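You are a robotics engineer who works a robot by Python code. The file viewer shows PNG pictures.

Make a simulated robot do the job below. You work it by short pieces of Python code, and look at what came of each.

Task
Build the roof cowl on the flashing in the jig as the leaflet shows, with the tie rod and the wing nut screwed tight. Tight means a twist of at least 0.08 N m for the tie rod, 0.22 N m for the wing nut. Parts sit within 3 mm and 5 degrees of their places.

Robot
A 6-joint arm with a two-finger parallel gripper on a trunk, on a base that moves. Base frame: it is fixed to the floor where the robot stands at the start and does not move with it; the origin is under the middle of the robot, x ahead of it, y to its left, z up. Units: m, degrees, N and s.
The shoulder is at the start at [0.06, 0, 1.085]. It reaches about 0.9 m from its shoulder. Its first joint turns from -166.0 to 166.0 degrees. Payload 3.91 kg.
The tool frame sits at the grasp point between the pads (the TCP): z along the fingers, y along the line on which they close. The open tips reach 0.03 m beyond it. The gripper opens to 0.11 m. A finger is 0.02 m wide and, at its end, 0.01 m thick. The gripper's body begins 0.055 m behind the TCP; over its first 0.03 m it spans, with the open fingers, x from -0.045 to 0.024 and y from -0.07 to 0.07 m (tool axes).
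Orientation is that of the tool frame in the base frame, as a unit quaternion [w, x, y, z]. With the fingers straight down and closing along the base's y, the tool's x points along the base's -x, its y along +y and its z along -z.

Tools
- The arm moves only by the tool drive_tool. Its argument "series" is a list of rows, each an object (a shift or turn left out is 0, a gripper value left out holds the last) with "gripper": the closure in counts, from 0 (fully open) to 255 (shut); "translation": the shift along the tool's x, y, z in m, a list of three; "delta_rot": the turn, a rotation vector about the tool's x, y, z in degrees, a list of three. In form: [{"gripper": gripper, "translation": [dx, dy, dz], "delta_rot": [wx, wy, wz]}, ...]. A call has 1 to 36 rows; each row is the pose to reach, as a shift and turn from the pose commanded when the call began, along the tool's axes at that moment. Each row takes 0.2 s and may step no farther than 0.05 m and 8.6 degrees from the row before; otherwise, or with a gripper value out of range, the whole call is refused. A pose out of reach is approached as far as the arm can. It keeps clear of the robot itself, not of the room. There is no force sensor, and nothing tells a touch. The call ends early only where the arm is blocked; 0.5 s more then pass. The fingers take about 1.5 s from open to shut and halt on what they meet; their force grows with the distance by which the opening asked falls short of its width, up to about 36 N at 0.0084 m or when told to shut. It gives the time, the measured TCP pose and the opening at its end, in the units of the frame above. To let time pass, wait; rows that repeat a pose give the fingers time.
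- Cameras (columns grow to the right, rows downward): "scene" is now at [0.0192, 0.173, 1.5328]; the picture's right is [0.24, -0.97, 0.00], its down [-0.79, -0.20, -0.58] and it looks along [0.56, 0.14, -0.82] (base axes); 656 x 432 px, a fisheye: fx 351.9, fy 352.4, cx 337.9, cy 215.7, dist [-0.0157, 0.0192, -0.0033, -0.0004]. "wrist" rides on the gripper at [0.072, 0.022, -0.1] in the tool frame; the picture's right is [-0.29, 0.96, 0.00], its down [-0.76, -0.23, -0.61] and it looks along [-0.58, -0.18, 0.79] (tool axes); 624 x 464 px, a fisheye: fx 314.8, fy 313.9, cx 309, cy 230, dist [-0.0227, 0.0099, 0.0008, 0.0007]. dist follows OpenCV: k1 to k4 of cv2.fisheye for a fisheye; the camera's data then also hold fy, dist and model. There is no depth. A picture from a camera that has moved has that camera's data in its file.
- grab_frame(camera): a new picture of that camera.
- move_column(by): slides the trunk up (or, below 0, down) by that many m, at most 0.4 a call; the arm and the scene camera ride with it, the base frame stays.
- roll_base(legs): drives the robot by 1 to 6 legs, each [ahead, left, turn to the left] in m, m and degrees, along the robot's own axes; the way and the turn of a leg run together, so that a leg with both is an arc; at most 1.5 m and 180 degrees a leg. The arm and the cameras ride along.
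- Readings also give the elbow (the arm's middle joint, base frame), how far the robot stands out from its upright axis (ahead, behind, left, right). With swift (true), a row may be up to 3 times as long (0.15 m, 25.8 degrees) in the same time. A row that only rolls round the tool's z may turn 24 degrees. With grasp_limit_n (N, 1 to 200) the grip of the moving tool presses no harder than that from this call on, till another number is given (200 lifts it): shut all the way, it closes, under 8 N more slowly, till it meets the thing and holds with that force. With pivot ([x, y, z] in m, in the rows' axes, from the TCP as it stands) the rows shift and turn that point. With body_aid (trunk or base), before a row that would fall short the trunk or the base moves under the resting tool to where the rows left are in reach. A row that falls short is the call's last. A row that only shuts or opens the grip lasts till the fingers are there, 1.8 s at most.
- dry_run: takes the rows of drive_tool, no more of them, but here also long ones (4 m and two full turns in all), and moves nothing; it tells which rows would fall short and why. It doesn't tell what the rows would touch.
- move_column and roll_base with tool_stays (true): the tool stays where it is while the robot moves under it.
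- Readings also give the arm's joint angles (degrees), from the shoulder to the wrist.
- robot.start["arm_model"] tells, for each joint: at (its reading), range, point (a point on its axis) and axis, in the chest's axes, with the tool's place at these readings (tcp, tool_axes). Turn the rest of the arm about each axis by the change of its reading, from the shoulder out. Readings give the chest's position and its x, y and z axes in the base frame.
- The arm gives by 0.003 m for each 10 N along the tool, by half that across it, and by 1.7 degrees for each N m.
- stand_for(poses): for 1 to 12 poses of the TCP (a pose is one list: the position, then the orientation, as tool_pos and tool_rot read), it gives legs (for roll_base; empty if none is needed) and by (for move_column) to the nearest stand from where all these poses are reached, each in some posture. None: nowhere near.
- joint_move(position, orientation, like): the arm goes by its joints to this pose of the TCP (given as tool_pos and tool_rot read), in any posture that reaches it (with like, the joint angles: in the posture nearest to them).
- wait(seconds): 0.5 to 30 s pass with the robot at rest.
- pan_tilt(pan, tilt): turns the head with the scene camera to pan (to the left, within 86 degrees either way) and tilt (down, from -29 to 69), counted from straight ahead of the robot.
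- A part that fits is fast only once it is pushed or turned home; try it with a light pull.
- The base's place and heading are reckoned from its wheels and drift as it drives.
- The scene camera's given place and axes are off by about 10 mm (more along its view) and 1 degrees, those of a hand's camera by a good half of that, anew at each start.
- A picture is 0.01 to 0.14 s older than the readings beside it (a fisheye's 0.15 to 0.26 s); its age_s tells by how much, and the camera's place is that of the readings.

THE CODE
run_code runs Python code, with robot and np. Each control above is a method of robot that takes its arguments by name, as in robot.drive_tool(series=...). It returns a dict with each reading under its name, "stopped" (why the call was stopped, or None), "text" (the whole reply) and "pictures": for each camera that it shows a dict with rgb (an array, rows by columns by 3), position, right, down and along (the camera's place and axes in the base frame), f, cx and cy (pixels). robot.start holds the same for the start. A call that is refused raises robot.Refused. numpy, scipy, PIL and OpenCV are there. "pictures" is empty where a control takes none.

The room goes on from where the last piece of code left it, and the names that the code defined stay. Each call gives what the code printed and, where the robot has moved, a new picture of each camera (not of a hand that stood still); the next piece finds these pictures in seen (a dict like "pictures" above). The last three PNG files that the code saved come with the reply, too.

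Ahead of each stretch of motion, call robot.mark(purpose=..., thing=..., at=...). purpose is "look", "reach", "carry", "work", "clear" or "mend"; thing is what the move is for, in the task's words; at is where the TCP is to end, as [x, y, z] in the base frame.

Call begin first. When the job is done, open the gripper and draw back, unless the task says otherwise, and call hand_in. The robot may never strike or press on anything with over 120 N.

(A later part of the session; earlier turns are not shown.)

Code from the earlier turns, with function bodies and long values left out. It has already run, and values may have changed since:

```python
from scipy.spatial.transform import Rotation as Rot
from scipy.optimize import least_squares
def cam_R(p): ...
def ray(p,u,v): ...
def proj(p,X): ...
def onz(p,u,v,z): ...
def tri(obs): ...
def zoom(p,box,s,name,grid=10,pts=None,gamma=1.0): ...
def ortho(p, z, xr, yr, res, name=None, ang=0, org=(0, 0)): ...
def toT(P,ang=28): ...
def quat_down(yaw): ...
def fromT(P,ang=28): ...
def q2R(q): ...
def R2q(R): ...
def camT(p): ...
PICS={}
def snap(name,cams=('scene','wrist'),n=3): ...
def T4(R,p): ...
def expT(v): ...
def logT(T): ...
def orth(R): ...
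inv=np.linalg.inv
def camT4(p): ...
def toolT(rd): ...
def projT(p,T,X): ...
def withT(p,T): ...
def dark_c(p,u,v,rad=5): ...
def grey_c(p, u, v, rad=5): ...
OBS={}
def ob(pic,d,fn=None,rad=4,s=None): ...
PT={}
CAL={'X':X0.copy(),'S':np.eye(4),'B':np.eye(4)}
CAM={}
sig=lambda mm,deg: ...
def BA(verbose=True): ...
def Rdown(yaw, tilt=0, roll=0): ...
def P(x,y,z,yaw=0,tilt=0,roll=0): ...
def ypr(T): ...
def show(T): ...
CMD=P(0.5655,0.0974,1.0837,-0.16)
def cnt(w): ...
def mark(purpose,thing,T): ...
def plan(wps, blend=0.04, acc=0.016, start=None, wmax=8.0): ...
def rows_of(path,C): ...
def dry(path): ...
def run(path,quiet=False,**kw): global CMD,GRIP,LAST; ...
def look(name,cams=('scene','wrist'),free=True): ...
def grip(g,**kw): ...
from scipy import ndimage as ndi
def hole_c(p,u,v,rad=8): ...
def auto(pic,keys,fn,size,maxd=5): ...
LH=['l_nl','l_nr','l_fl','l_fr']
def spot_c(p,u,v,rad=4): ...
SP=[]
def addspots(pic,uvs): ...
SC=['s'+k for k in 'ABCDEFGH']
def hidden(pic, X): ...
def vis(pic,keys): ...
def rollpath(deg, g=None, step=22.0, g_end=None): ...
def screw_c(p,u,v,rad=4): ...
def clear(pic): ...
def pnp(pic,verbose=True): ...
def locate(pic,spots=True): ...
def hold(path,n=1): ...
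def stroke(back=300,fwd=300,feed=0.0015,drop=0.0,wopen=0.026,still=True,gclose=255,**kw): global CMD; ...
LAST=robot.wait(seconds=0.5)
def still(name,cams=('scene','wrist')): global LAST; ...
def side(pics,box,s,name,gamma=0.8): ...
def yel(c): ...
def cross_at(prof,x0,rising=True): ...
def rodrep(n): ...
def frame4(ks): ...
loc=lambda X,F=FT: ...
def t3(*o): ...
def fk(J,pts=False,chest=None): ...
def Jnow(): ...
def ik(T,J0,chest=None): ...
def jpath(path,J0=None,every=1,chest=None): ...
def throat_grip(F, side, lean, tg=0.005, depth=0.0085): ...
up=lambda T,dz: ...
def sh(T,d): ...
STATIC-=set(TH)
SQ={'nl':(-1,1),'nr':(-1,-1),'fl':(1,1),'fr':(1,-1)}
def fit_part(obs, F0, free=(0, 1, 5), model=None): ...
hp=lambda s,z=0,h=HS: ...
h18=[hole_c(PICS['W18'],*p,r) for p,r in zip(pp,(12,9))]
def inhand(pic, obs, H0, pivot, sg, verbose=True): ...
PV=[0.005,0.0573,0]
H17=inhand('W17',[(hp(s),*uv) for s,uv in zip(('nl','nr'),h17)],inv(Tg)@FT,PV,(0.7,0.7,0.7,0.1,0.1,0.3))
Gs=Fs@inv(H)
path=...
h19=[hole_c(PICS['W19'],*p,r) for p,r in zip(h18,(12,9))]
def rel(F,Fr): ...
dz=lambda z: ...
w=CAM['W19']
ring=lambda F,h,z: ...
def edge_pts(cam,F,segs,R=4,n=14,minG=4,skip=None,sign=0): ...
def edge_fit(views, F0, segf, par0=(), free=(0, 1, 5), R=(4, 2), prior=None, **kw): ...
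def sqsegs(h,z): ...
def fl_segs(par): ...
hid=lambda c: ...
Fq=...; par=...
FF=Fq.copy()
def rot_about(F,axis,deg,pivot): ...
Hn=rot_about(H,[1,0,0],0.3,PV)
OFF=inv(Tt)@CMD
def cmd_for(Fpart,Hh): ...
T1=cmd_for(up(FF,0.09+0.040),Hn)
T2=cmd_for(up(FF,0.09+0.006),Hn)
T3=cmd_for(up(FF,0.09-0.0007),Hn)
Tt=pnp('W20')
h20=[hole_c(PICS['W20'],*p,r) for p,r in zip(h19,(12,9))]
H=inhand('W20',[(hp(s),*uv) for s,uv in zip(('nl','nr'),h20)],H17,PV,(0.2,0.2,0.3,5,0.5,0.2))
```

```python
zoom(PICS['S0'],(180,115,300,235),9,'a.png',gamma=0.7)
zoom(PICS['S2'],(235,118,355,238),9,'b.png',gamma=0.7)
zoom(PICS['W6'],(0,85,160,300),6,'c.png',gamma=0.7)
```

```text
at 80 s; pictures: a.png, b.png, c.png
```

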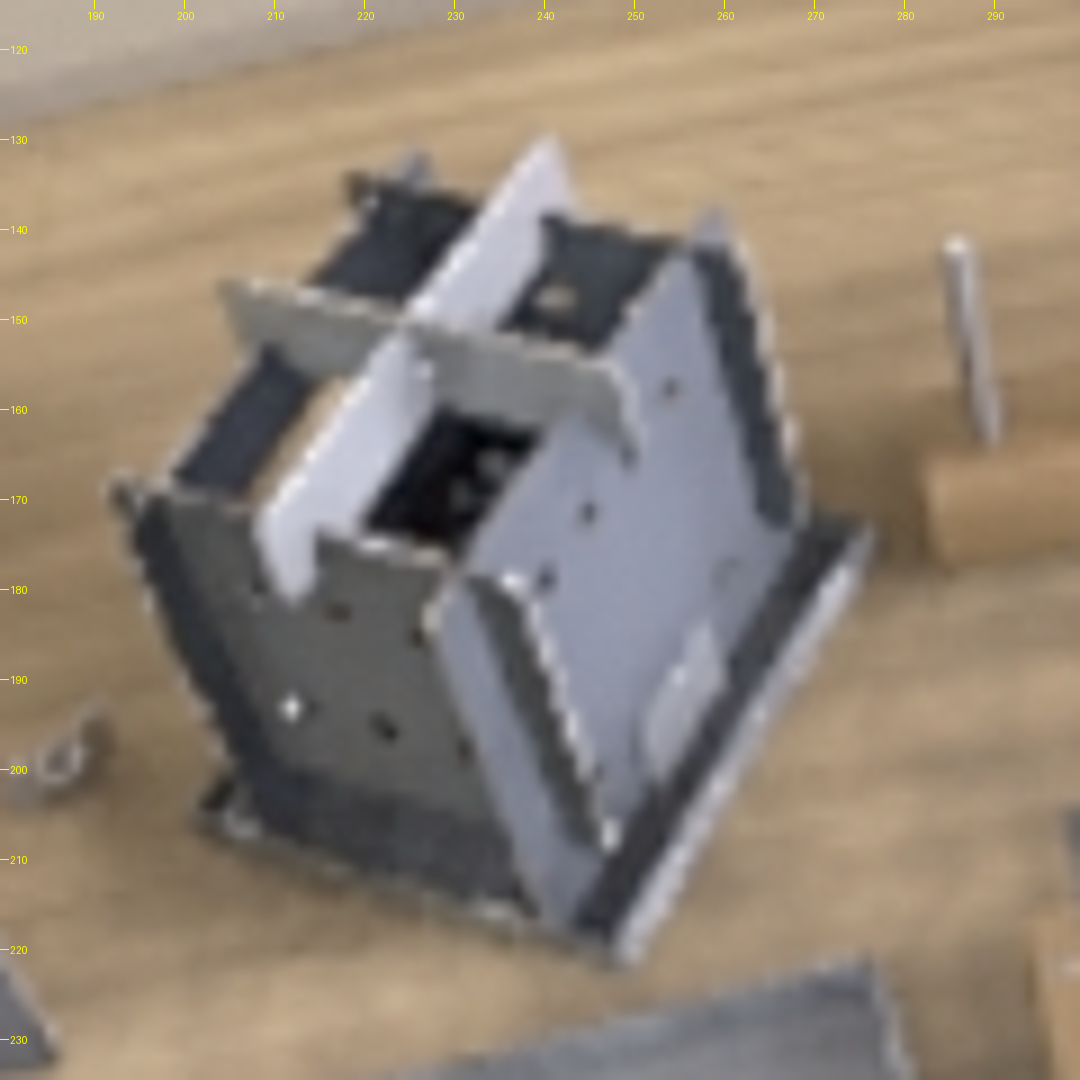

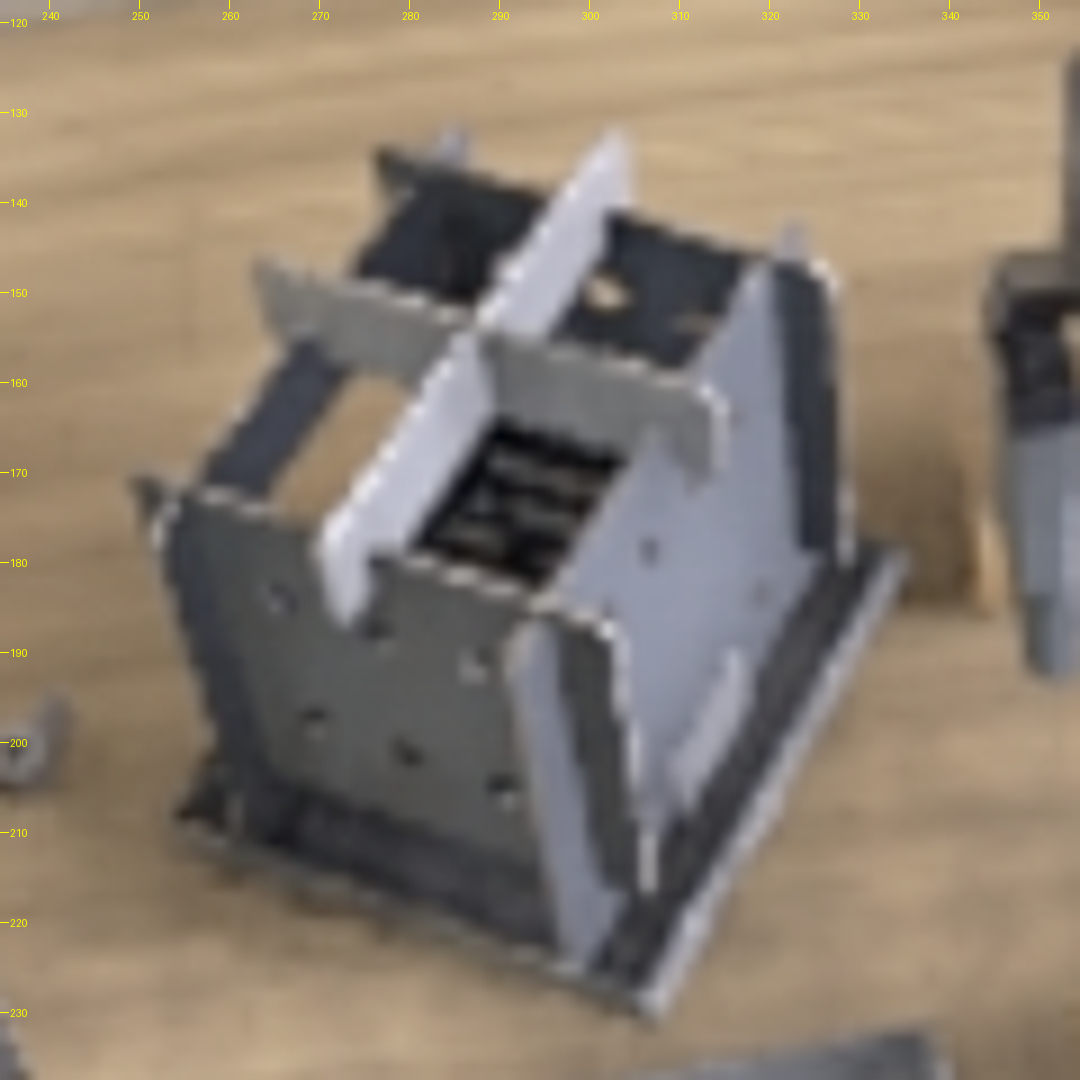

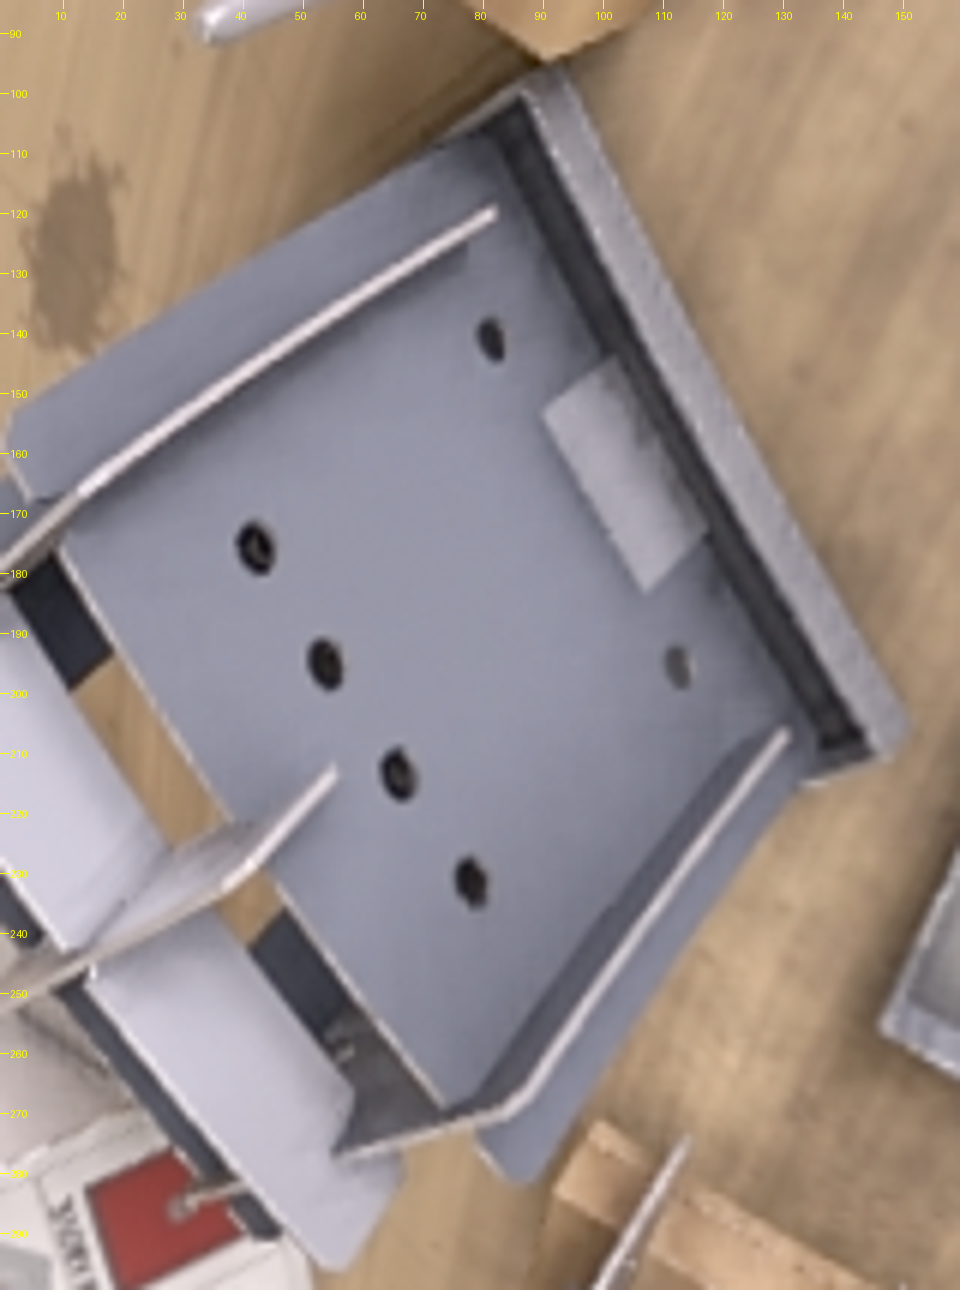

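```python
for a,b in [((302,187),(84,269)),((326.5,148),(11,168)),((313.5,161),(38,232)),((271,177),(56,296))]:
    print(tri([(CAM['S2'],*a),(CAM['W6'],*b)]))
for k in ('p1','p2','p3','p4','b1','b2','b3','b4'): print(k,PT[k])
PIN={i:np.r_[(PT['p%d'%i][:2]*0.7+PT['b%d'%i][:2]*0.3),PT['p%d'%i][2]] for i in (1,2,3,4)}
YAW=-2.5
PRE=P(PIN[4][0],PIN[4][1],PIN[4][2]+0.045,YAW)
back=CMD@expT([0,0,-0.03,0,0,0])
path=[(CMD.copy(),cnt(0.03))]+plan([(back,0.02,cnt(0.03)),(P(0.70,0.04,1.02,YAW,-8),0.045,cnt(0.03)),(PRE,0.04,cnt(0.026))],blend=[0.015,0.05])
for i in range(1,4): path[i]=(path[i][0],cnt(0.03))
def body_pts(w=0.03):
    pts=[[x,y,z] for x in(-0.024,0,0.024) for y in np.linspace(-0.057,0.057,9) for z in (-0.055,-0.075,-0.1,-0.125)]
    pts+=[[-0.045,y,z] for y in (-0.02,0,0.02) for z in(-0.055,-0.085)]
    pts+=[[0.07+a,0.021+b,-0.1+c] for a in(-0.02,0.025) for b in(-0.022,0.022) for c in(-0.03,0.015)]
    pts+=[[x,s*(w/2+t),z] for x in(-0.01,0.01) for s in(-1,1) for t,z in((0,0.03),(0.01,0.03),(0.018,0.01),(0.018,-0.02),(0.018,-0.055))]
    return np.array(pts)
def clearance(path,posts):
    # least distance of the hand to upright posts (x, y, top, radius)
    out={}
    for nm,(x,y,zt,r) in posts.items():
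        d=1
        for T,g in path:
            B=body_pts(0.11*(1-g/255))@T[:3,:3].T+T[:3,3]
            d=min(d,np.min(np.hypot(np.maximum(np.hypot(B[:,0]-x,B[:,1]-y)-r,0),np.maximum(B[:,2]-zt,0))))
        out[nm]=round(float(d),3)
    return out
POSTS={'rod':(0.559,0.0153,1.038,0.0075)}
print(len(path),clearance(path,dict(POSTS,**{'p%d'%i:(*PIN[i],0.004) for i in PIN})))
print(np.array([T[:3,3]+0.03*T[:3,2] for T,g in path]).round(3))
```

```text
(array([0.6625, 0.2383, 0.9593]), [array([-0.1, -0.2]), array([ 0.3, -0.1])])
(array([0.7624, 0.1684, 0.9623]), [array([-0.2, -0.8]), array([ 1.9, -0. ])])
(array([0.7137, 0.2047, 0.976 ]), [array([0., 0.]), array([-0.1,  0. ])])
(array([0.6876, 0.2985, 0.9754]), [array([0.2, 0.7]), array([-1.3,  0.2])])
p1 [0.7804 0.1086 0.9307]
p2 [0.7792 0.0639 0.9306]
p3 [0.7781 0.0191 0.9306]
p4 [ 0.7772 -0.0258  0.9306]
b1 [0.78   0.1083 0.8537]
b2 [0.7788 0.0635 0.8537]
b3 [0.7776 0.0184 0.8537]
b4 [ 0.7762 -0.0266  0.8536]
11 {'rod': 0.009, 'p1': 0.088, 'p2': 0.054, 'p3': 0.023, 'p4': 0.019}
[[ 0.563  0.072  0.9  ]
 [ 0.567  0.073  0.906]
 [ 0.575  0.073  0.922]
 [ 0.593  0.069  0.936]
 [ 0.627  0.059  0.954]
 [ 0.666  0.048  0.973]
 [ 0.7    0.032  0.979]
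 [ 0.729  0.013  0.972]
 [ 0.755 -0.009  0.957]
 [ 0.772 -0.022  0.949]
 [ 0.777 -0.026  0.946]]
at 80 s; pictures: none, as the robot has not moved
```

```python
mark('clear','throat',back); run(path[:1],quiet=True)
mark('reach','pin',PRE); run(path[1:]); still('21')
auto('W21',vis('W21',SC),screw_c,0.006,6); auto('W21',vis('W21',LH),hole_c,0.0075,6); pnp('W21'); auto('W21',vis('W21',SP),spot_c,0.003,2); Tt=pnp('W21')
w=CAM['W21']
zoom(w,(250,60,600,260),4,'a.png',pts=proj(w,[PT[k] for k in PT if k[0] in 'pbc']),grid=20)
```

```text
t 82.6 rows 10 cmd [ 0.7769 -0.026   0.9756] ypr [-2.5 -0.   0. ] err mm [-1.8  0.1  0.2] deg [-0.19  0.17  0.04] w 0.0267 J [13.1, 50.8, 0.0, 61.7, -0.1, 67.5, -10.6] trunk 0.065 
cam-read err mm [-0.3  0.   0.7] [-0.06  0.02  0.05]
W21 {}
W21 {'l_nl': (-0.6, 1.3), 'l_fl': (-0.4, 0.8), 'l_fr': (0.0, 0.7)}
W21 n 3 rms 0.10 []
  true [ 0.7747 -0.0253  0.9759] ypr [-2.55 -0.16 -0.13] true-cmd mm [-2.2  0.7  0.3]
W21 {'k2': (0.0, -0.2), 'k3': (0.2, -0.0), 'k4': (0.3, -0.1), 'k5': (0.1, -0.2), 'k6': (0.0, 0.3), 'k7': (-0.1, 0.1)}
W21 n 9 rms 0.09 []
  true [ 0.7748 -0.0254  0.9758] ypr [-2.58 -0.16 -0.13] true-cmd mm [-2.1  0.6  0.2]
at 83 s; pictures: scene, wrist, a.png
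```

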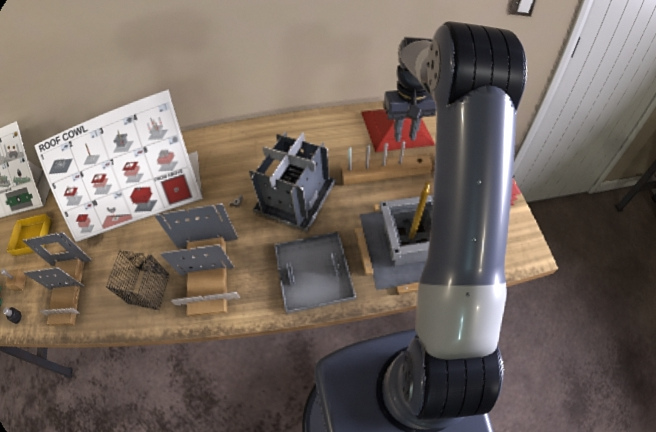

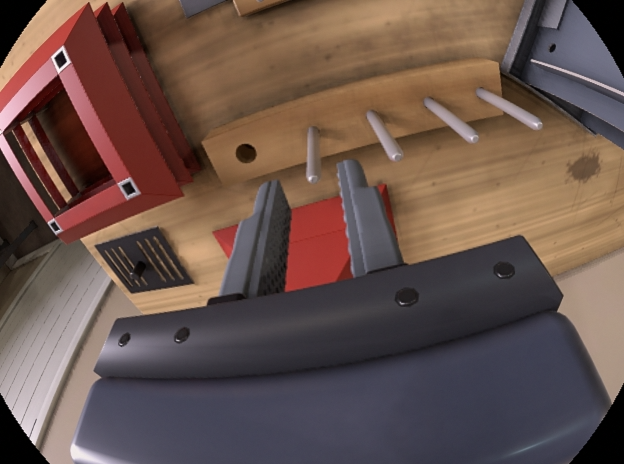

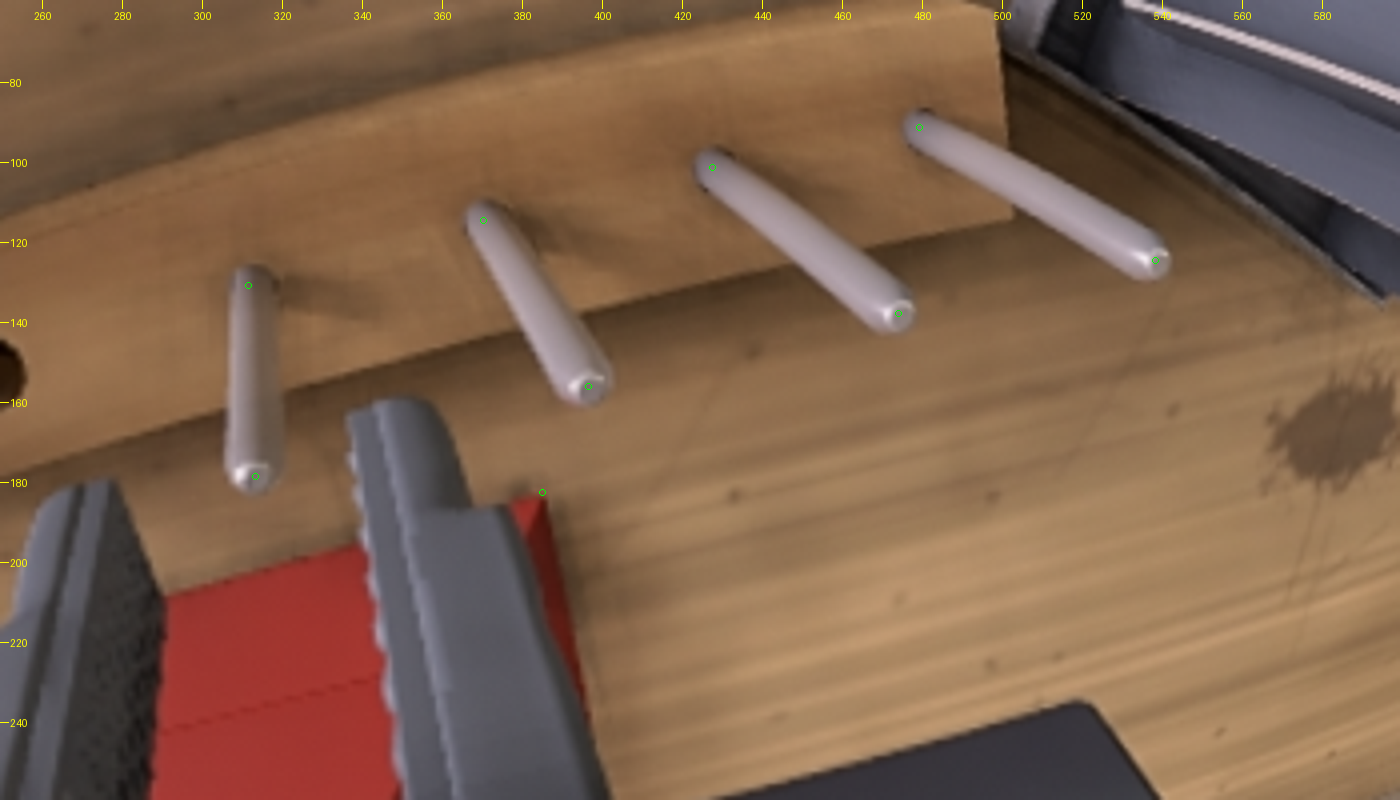

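```python
ob('W21',dict(p4=(313.2,178.8),p3=(396.9,156.6),p2=(474.6,138),p1=(539.3,124.8)))
def loc2(pic,keys=None):
    clear(pic); CAM[pic]=withT(PICS[pic],PICS[pic]['tool']@CAL['X'])
    auto(pic,vis(pic,[k for k in SC if keys is None or k in keys]),screw_c,0.006,5); auto(pic,vis(pic,[k for k in HOLES if k in STATIC and (keys is None or k in keys)]),hole_c,0.0075,5); pnp(pic,False)
    auto(pic,vis(pic,SP),spot_c,0.003,1.5); return pnp(pic)
HOLES=list(LH)
G=P(PIN[4][0]+0.0017,PIN[4][1]-0.0005,0.9355,YAW)
mark('reach','pin',G)
run(plan([(G,0.02,cnt(0.022))])+[(G,255)]); look('22',('wrist',)); Tg=loc2('W22')
w=CAM['W22']; print('pin in tool',(inv(Tg)@np.r_[PT['p4'],1])[:3],(inv(Tg)@np.r_[PT['b4'],1])[:3])
zoom(w,(180,90,460,310),5,'a.png',pts=proj(w,[PT[k] for k in PT if k[0] in 'pbc']),grid=20,gamma=0.8)
```

```text
t 84.8 rows 5 cmd [ 0.7786 -0.0265  0.9355] ypr [-2.5 -0.   0. ] err mm [-1.5 -0.1 -0.5] deg [-0.02  0.36 -0.09] w 0.0063 J [13.2, 54.5, 0.0, 62.6, -0.1, 63.1, -10.7] trunk 0.065 
cam-read err mm [-0.6 -1.7 -0.5] [-0.09  0.17  0.02]
W22 {}
W22 {'l_nl': (0.7, 0.9), 'l_fl': (0.7, 0.6), 'l_fr': (0.7, 0.3)}
W22 {'k2': (0.1, 0.2), 'k3': (0.2, 0.7), 'k4': (0.5, 0.4), 'k5': (0.2, 0.2)}
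W22 n 7 rms 0.12 []
  true [ 0.7764 -0.0268  0.9349] ypr [-2.58 -0.35 -0.12] true-cmd mm [-2.2 -0.2 -0.6]
pin in tool [-0.0008  0.001   0.0043] [-0.0003  0.0003  0.0813]
at 85 s; pictures: scene, wrist, a.png
```

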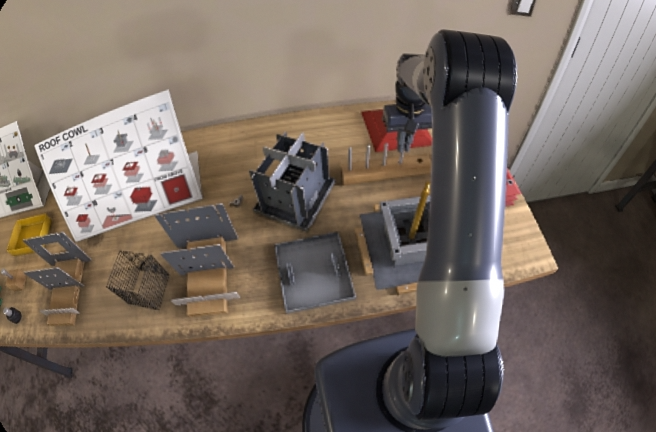

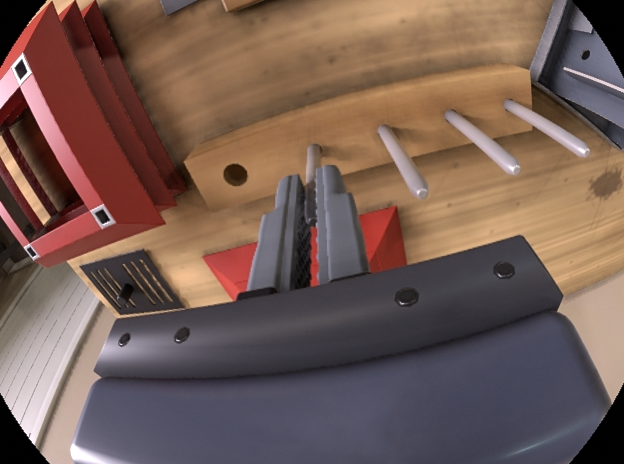

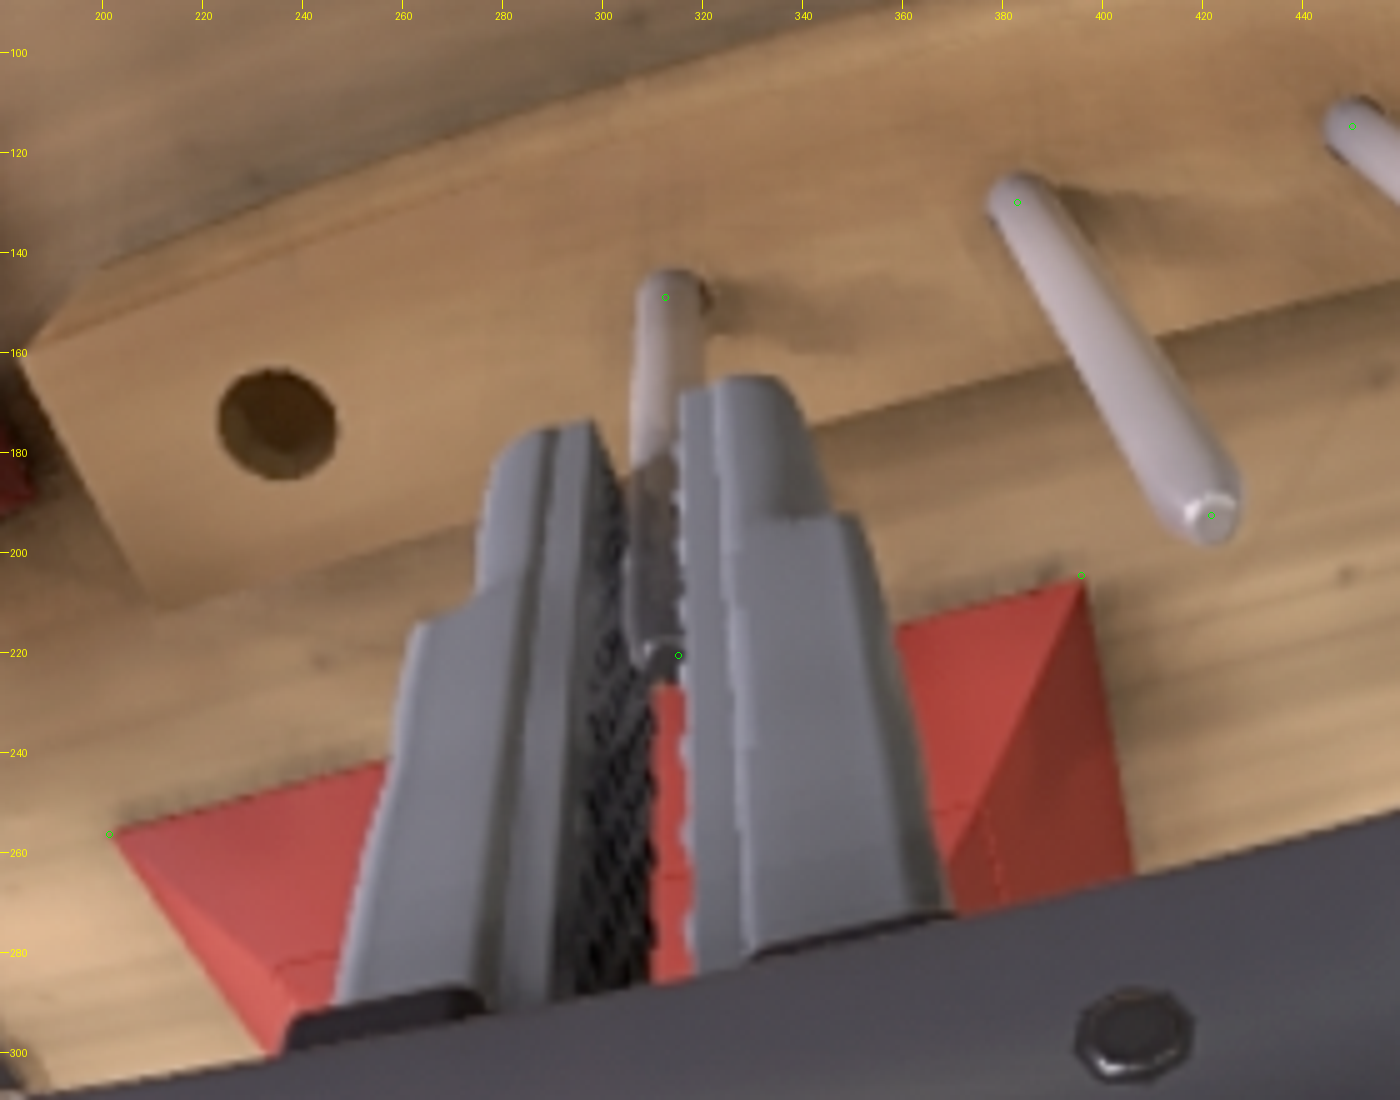

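```python
FTH=up(FF,0.09)
HOLE={s:(FTH@np.r_[hp(s),1])[:3] for s in SQ}; print(HOLE)
def pin_carry(s,z):
    x,y=HOLE[s][:2]+[0.0008,0.0003]
    return plan([(T4(CMD[:3,:3],[CMD[0,3],CMD[1,3],1.045]),0.03),(P(x,y,1.045,YAW),0.045),(P(x,y,z,YAW),0.02)],blend=[0.045,0.01],acc=0.014)
path=pin_carry('nr',1.033)
print(np.array([T[:3,3] for T,g in path]).round(3)[:6],clearance(path,POSTS))
mark('carry','pin',P(*HOLE['nr'][:2],0.998))
run(path); still('23'); Tt=loc2('W23',['sA','sG','sH']+LH); w=CAM['W23']
zoom(w,(280,90,350,190),12,'a.png',pts=np.r_[proj(w,[HOLE['nr']]),projT(w,CAL['X'],[[0,0,z] for z in(0.1,0.11,0.12)])])
```

```text
{'nl': array([0.5038, 0.0759, 0.9102]), 'nr': array([ 0.4984, -0.04  ,  0.9102]), 'fl': array([0.6197, 0.0704, 0.9102]), 'fr': array([ 0.6142, -0.0454,  0.9102])}
[[ 0.779 -0.027  0.942]
 [ 0.779 -0.027  0.963]
 [ 0.779 -0.027  0.993]
 [ 0.776 -0.027  1.02 ]
 [ 0.763 -0.027  1.038]
 [ 0.729 -0.029  1.045]] {'rod': 0.028}
t 88.3 rows 13 cmd [ 0.4992 -0.0397  1.033 ] ypr [-2.5 -0.   0. ] err mm [-2.1 -0.5  0.6] deg [-0.16  0.28 -0.09] w 0.0063 J [27.7, 11.3, 0.0, 111.9, -0.2, 56.9, -25.1] trunk 0.065 
cam-read err mm [ 0.6 -0.4  0.2] [-0.16  0.13  0.07]
W23 {'sA': (0.8, -1.4), 'sG': (0.4, -1.3)}
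W23 {'l_nr': (0.0, -0.8)}
W23 {'k6': (0.4, 0.2), 'k7': (0.2, 0.4)}
W23 n 5 rms 0.15 []
  true [ 0.4983 -0.0407  1.0331] ypr [-2.6  -0.25 -0.23] true-cmd mm [-0.8 -1.   0.1]
at 89 s; pictures: scene, wrist, a.png
```

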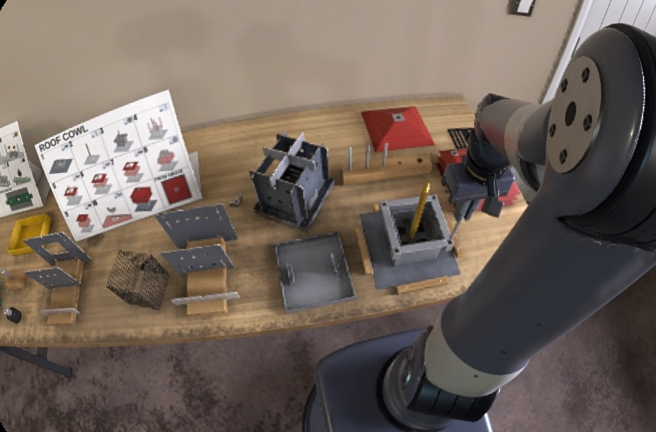

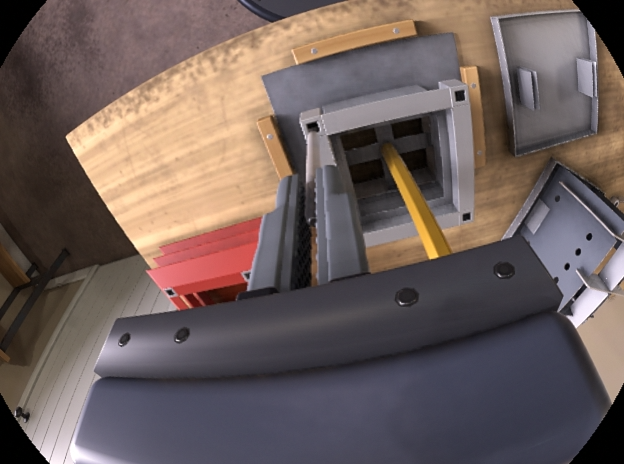

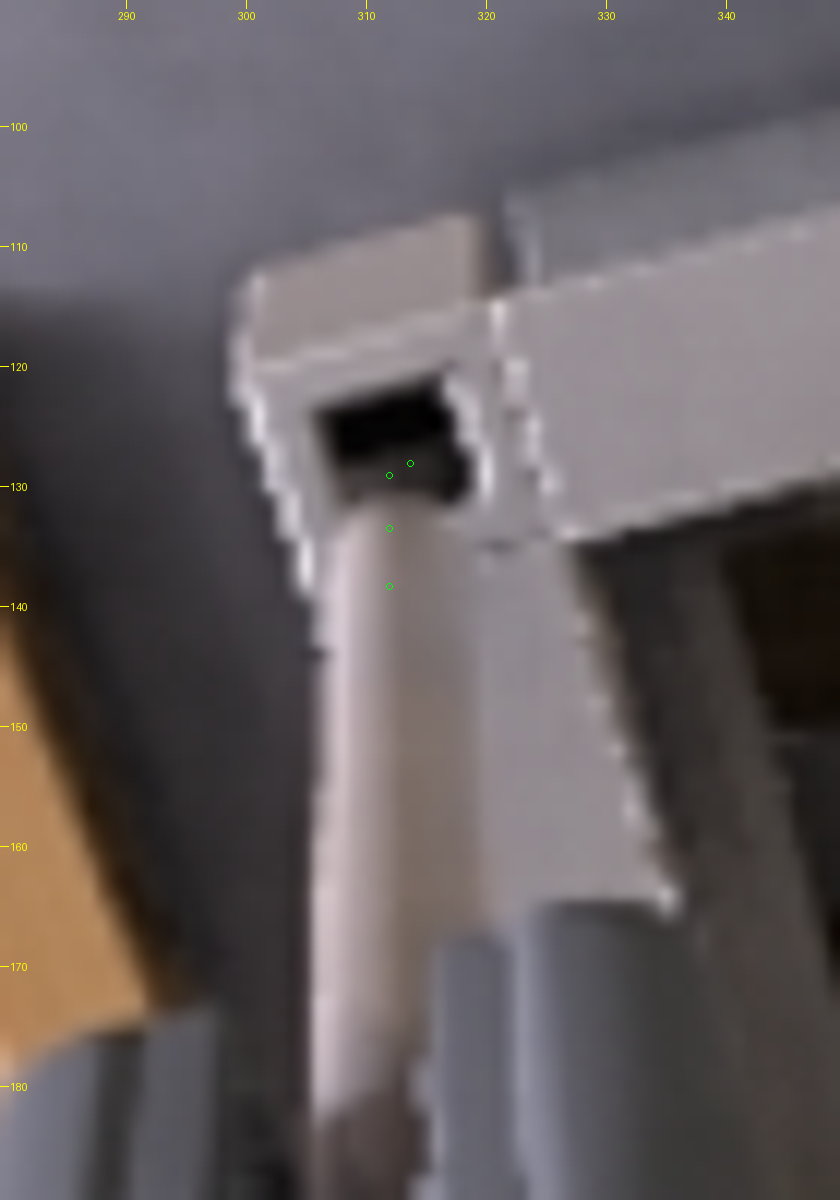

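```python
o=[]
for s in ('nl','fl'):
    p=proj(w,HOLE[s])[0]; o.append(('W23',hp(s),*hole_c(w,*p,7)))
print(o, hole_c(w,312.5,126.5,8))
o.append(('W23',hp('nr'),312.6,126.9))
s23=withT(PICS['S23'],camT4(CAM['S2']))
Fq=fit_part(o,FTH); fit_part(o,FTH,(0,1,2,5))
Fq2,_,_=edge_fit([(w,hid('W23'))],Fq,lambda p:sqsegs(p[0],0)+sqsegs(p[1],0),(0.066,0.049),free=(0,1,5),R=(2,1.5))
for F in (Fq,Fq2): print('hole in tool',(inv(Tt)@F@np.r_[hp('nr'),1])[:3])
```

```text
[('W23', [-0.058, 0.058, 0], 459.39, 95.27), ('W23', [0.058, 0.058, 0], 466.05, 216.3)] (312.58, 126.6)
fit [0.5581 0.0143 0.9102] rpy [ 0.    0.   -2.96] res [ 0.3 -0.2  0.1  0.3 -0.3  0. ]
fit [0.5584 0.0144 0.9094] rpy [ 0.    0.   -2.96] res [ 0.  -0.  -0.1  0.   0.   0. ]
edge fit [0.5579 0.0143 0.9102] rpy [ 0.    0.   -2.86] par [0.0659 0.0489] n 63 inl 58 med 0.15
hole in tool [0.0007 0.0005 0.1229]
hole in tool [0.0007 0.0004 0.1229]
at 89 s; pictures: none, as the robot has not moved
```

```python
FTH=Fq2.copy(); FTH[:2,3]=(Fq[:2,3]+Fq2[:2,3])/2
HOLE={s:(FTH@np.r_[hp(s),1])[:3] for s in SQ}
def zerr(): return (toolT(LAST)[2,3]-CMD[2,3])*1e3
def insert(d,z_in=1.012,z_end=0.9935):
    T=CMD@expT([d[0],d[1],0,0,0,0]); at=lambda z:T4(T[:3,:3],[T[0,3],T[1,3],z])
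    run(plan([(at(1.023),0.01),(at(z_in),0.005)],blend=0.002))
    if zerr()>3: print('resists at the mouth'); return False
    run(plan([(at(z_end),0.007)])); return True
insert([0.0009,0]); still('24'); Tt=loc2('W24',['sA','sB','sG','sH']+LH)
side(['W23','W24'],(280,100,345,240),9,'a.png',1.0)
```

```text
t 89.9 rows 4 cmd [ 0.4983 -0.0396  1.012 ] ypr [-2.5 -0.   0. ] err mm [ 0.2 -0.   0. ] deg [-0.13  0.39 -0.09] w 0.0063 J [27.7, 13.9, 0.0, 113.6, -0.3, 52.7, -25.1] trunk 0.065 
t 90.9 rows 4 cmd [ 0.4983 -0.0396  0.9935] ypr [-2.5 -0.   0. ] err mm [-0.8 -0.3  6.4] deg [-0.19  0.17 -0.09] w 0.0063 J [27.6, 15.6, 0.0, 114.4, -0.3, 50.1, -24.9] trunk 0.065 
cam-read err mm [-0.3 -0.6  6.2] [-0.21  0.15  0.04]
W24 {'sA': (0.7, -0.9), 'sB': (0.4, -0.9), 'sG': (0.4, -0.8)}
W24 {}
W24 {'k6': (0.2, 0.3), 'k7': (0.0, 0.4)}
W24 n 5 rms 0.10 []
  true [ 0.4979 -0.0406  0.9999] ypr [-2.62 -0.22 -0.26] true-cmd mm [-0.4 -0.9  6.4]
at 91 s; pictures: scene, wrist, a.png
```

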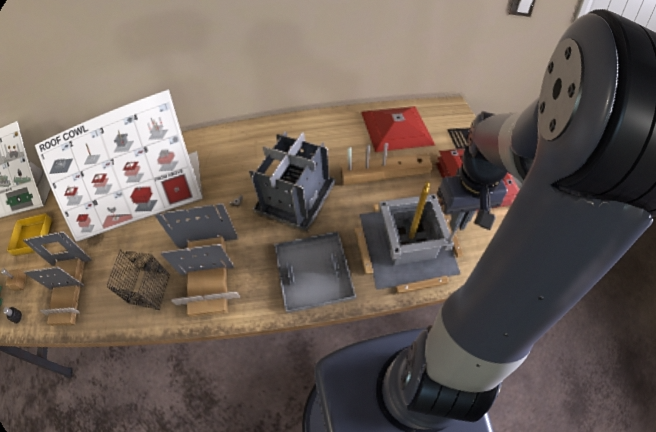

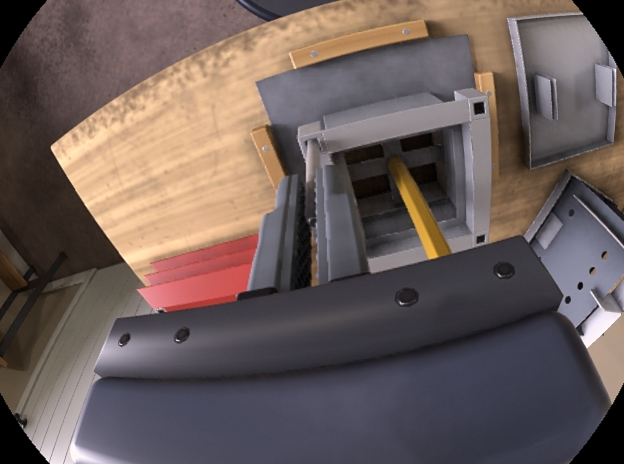

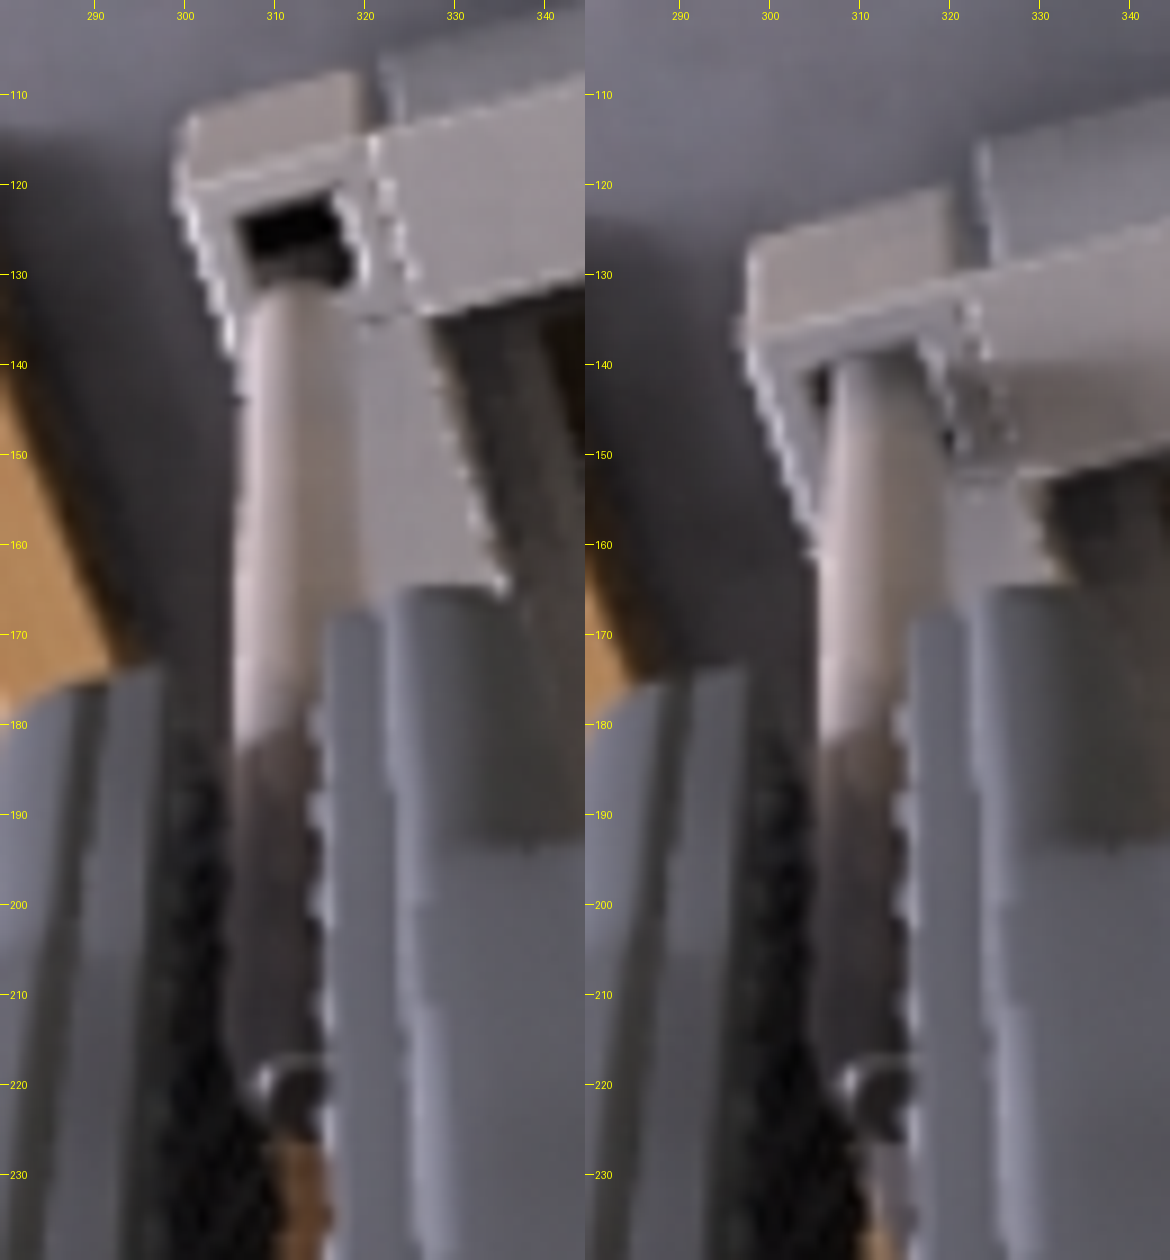

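```python
def pin_fetch(i,name,over=1.09):
    G=P(PIN[i][0]+0.0022,PIN[i][1]+0.0001,0.936,YAW); at=lambda T,z:T4(T[:3,:3],[T[0,3],T[1,3],z])
    rel_=at(CMD,CMD[2,3]+0.004); o=cnt(0.024)
    mark('clear','pin',at(CMD,over)); run([(rel_,o),(rel_,o)],quiet=True)
    path=plan([(at(CMD,over),0.035),(at(G,over-0.02),0.045),(at(G,0.975),0.035),(G,0.018)],blend=[0.03,0.07,0.005],acc=0.014)
    c=clearance(path[3:],POSTS); print(c)
    if min(c.values())<0.008: print('too near'); return
    mark('reach','pin',G); run(path+[(G,255)]); look(name,('wrist',)); Tg=loc2('W'+name,LH)
    a,b=(inv(Tg)@np.r_[PT['p%d'%i],1])[:3],(inv(Tg)@np.r_[PT['b%d'%i],1])[:3]; print('pin in tool',a,b)
    return Tg
pin_fetch(1,'25')
w=CAM['W25']
zoom(w,(120,90,460,310),4,'a.png',pts=proj(w,[PT[k] for k in PT if k[0] in 'pbc']),grid=20,gamma=0.8)
```

```text
{'rod': 0.017}
t 97.0 rows 18 cmd [0.7825 0.1086 0.936 ] ypr [-2.5 -0.   0. ] err mm [-1.9  1.  -0.1] deg [-0.2  -0.3  -0.07] w 0.0065 J [-0.9, 52.8, 0.0, 66.0, -0.3, 61.0, 3.5] trunk 0.065 
cam-read err mm [-1.7  1.3 -0.9] [-0.4  -0.27 -0.01]
W25 {}
W25 {'l_fl': (-0.1, 0.2)}
W25 {'k0': (-0.0, 0.6), 'k5': (0.3, 0.4)}
W25 n 3 rms 0.12 []
  true [0.7802 0.1098 0.9354] ypr [-2.52  0.23 -0.27] true-cmd mm [-2.2  1.3 -0.6]
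pin in tool [-0.0002 -0.0013  0.0047] [ 0.0005 -0.0012  0.0817]
at 97 s; pictures: scene, wrist, a.png
```

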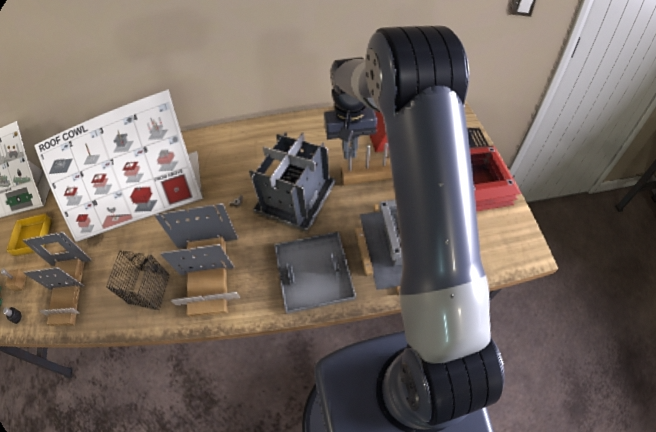

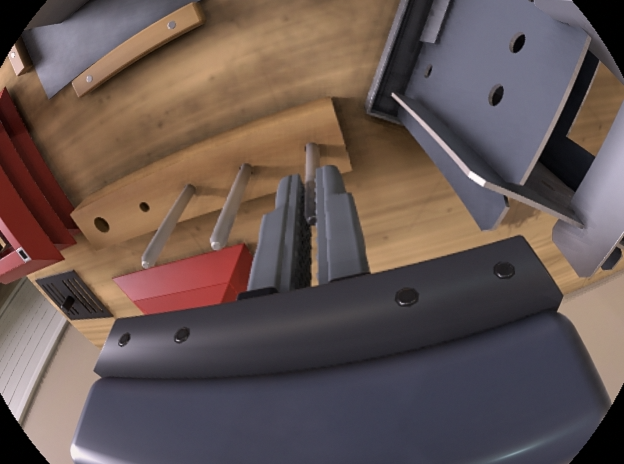

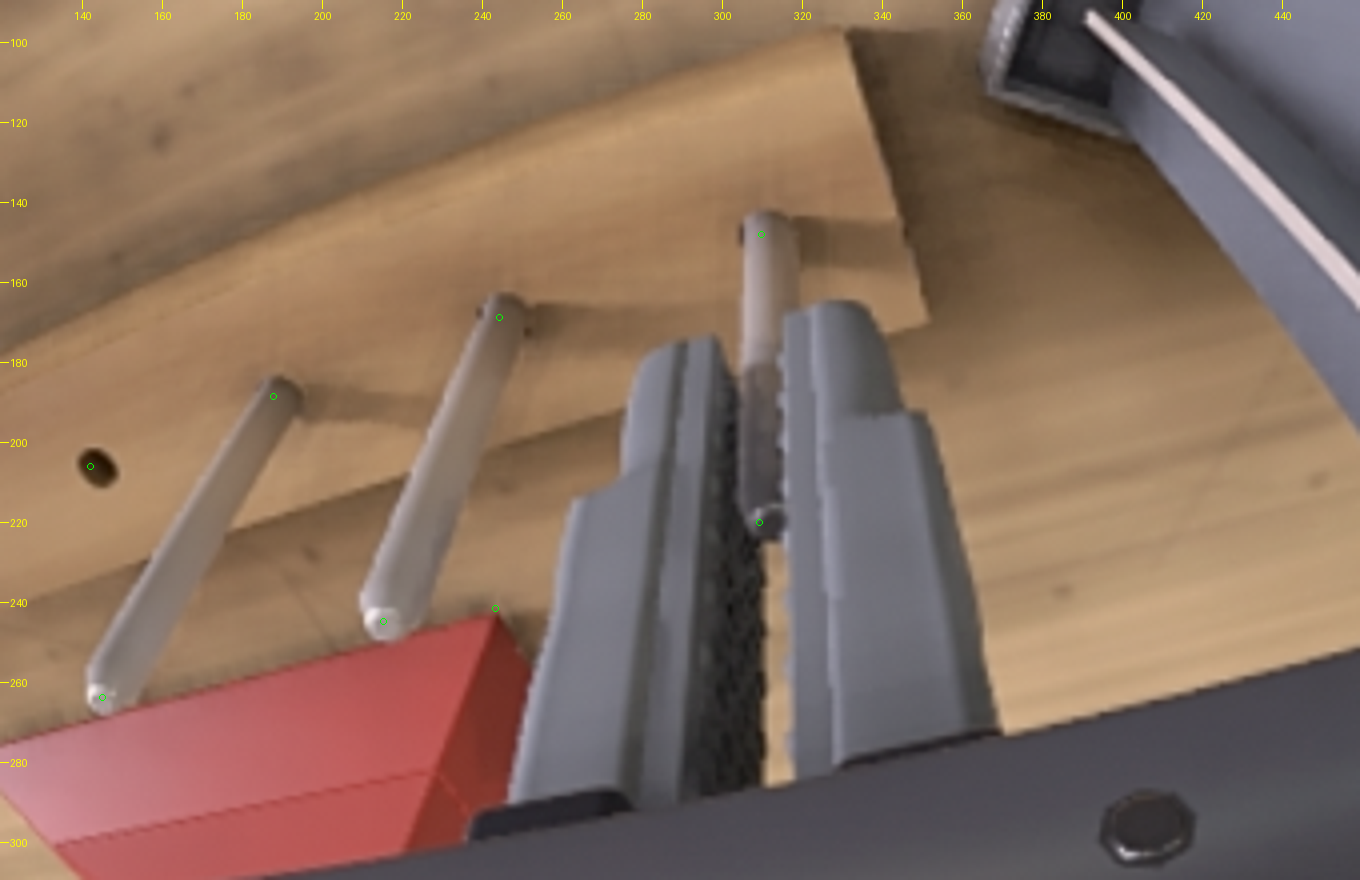

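```python
def pin_hover(s,name,keys):
    path=pin_carry(s,1.033); print(clearance(path,POSTS))
    mark('carry','pin',P(*HOLE[s][:2],0.998))
    run(path); still(name); Tt=loc2('W'+name,keys); w=CAM['W'+name]
    p=proj(w,HOLE[s])[0]; h=hole_c(w,p[0],p[1]-0.5,8); X=onz(w,h[0],h[1]+0.25,0.9099)
    print('hole px',p.round(1),h,'in tool',((inv(Tt)@np.r_[X,1])[:3]*1e3).round(1),'model',((inv(Tt)@np.r_[HOLE[s],1])[:3]*1e3).round(1))
    side(['W23','W'+name],(285,105,345,235),10,'a.png',1.0); return Tt
POSTS['nr']=(*HOLE['nr'][:2],0.996,0.004)
Tt=pin_hover('nl','26',['sA','sB','sC','sD']+LH)
```

```text
{'rod': 0.04, 'nr': 0.098}
t 100.5 rows 13 cmd [0.5038 0.0754 1.033 ] ypr [-2.5 -0.   0. ] err mm [ 0.3 -0.2  1.5] deg [-0.16  0.28 -0.09] w 0.0065 J [5.2, 7.0, 0.0, 116.5, -0.3, 56.7, -2.6] trunk 0.065 
cam-read err mm [0.4 0.1 2.3] [-0.33  0.03 -0.09]
W26 {'sA': (-0.6, -0.1), 'sB': (-0.7, -0.1), 'sC': (-0.6, -0.2), 'sD': (-0.3, -0.1)}
W26 {'l_nl': (-0.3, -0.3), 'l_nr': (-0.3, -0.5)}
W26 {'k6': (0.2, -0.2), 'k7': (0.2, 0.2)}
W26 n 8 rms 0.11 []
  true [0.5041 0.0758 1.0347] ypr [-2.6  -0.19 -0.23] true-cmd mm [0.3 0.5 1.7]
hole px [311.2 126.5] (310.9, 126.47) in tool [  0.5  -0.6 124.8] model [  0.7  -0.3 124.5]
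at 101 s; pictures: scene, wrist, a.png
```

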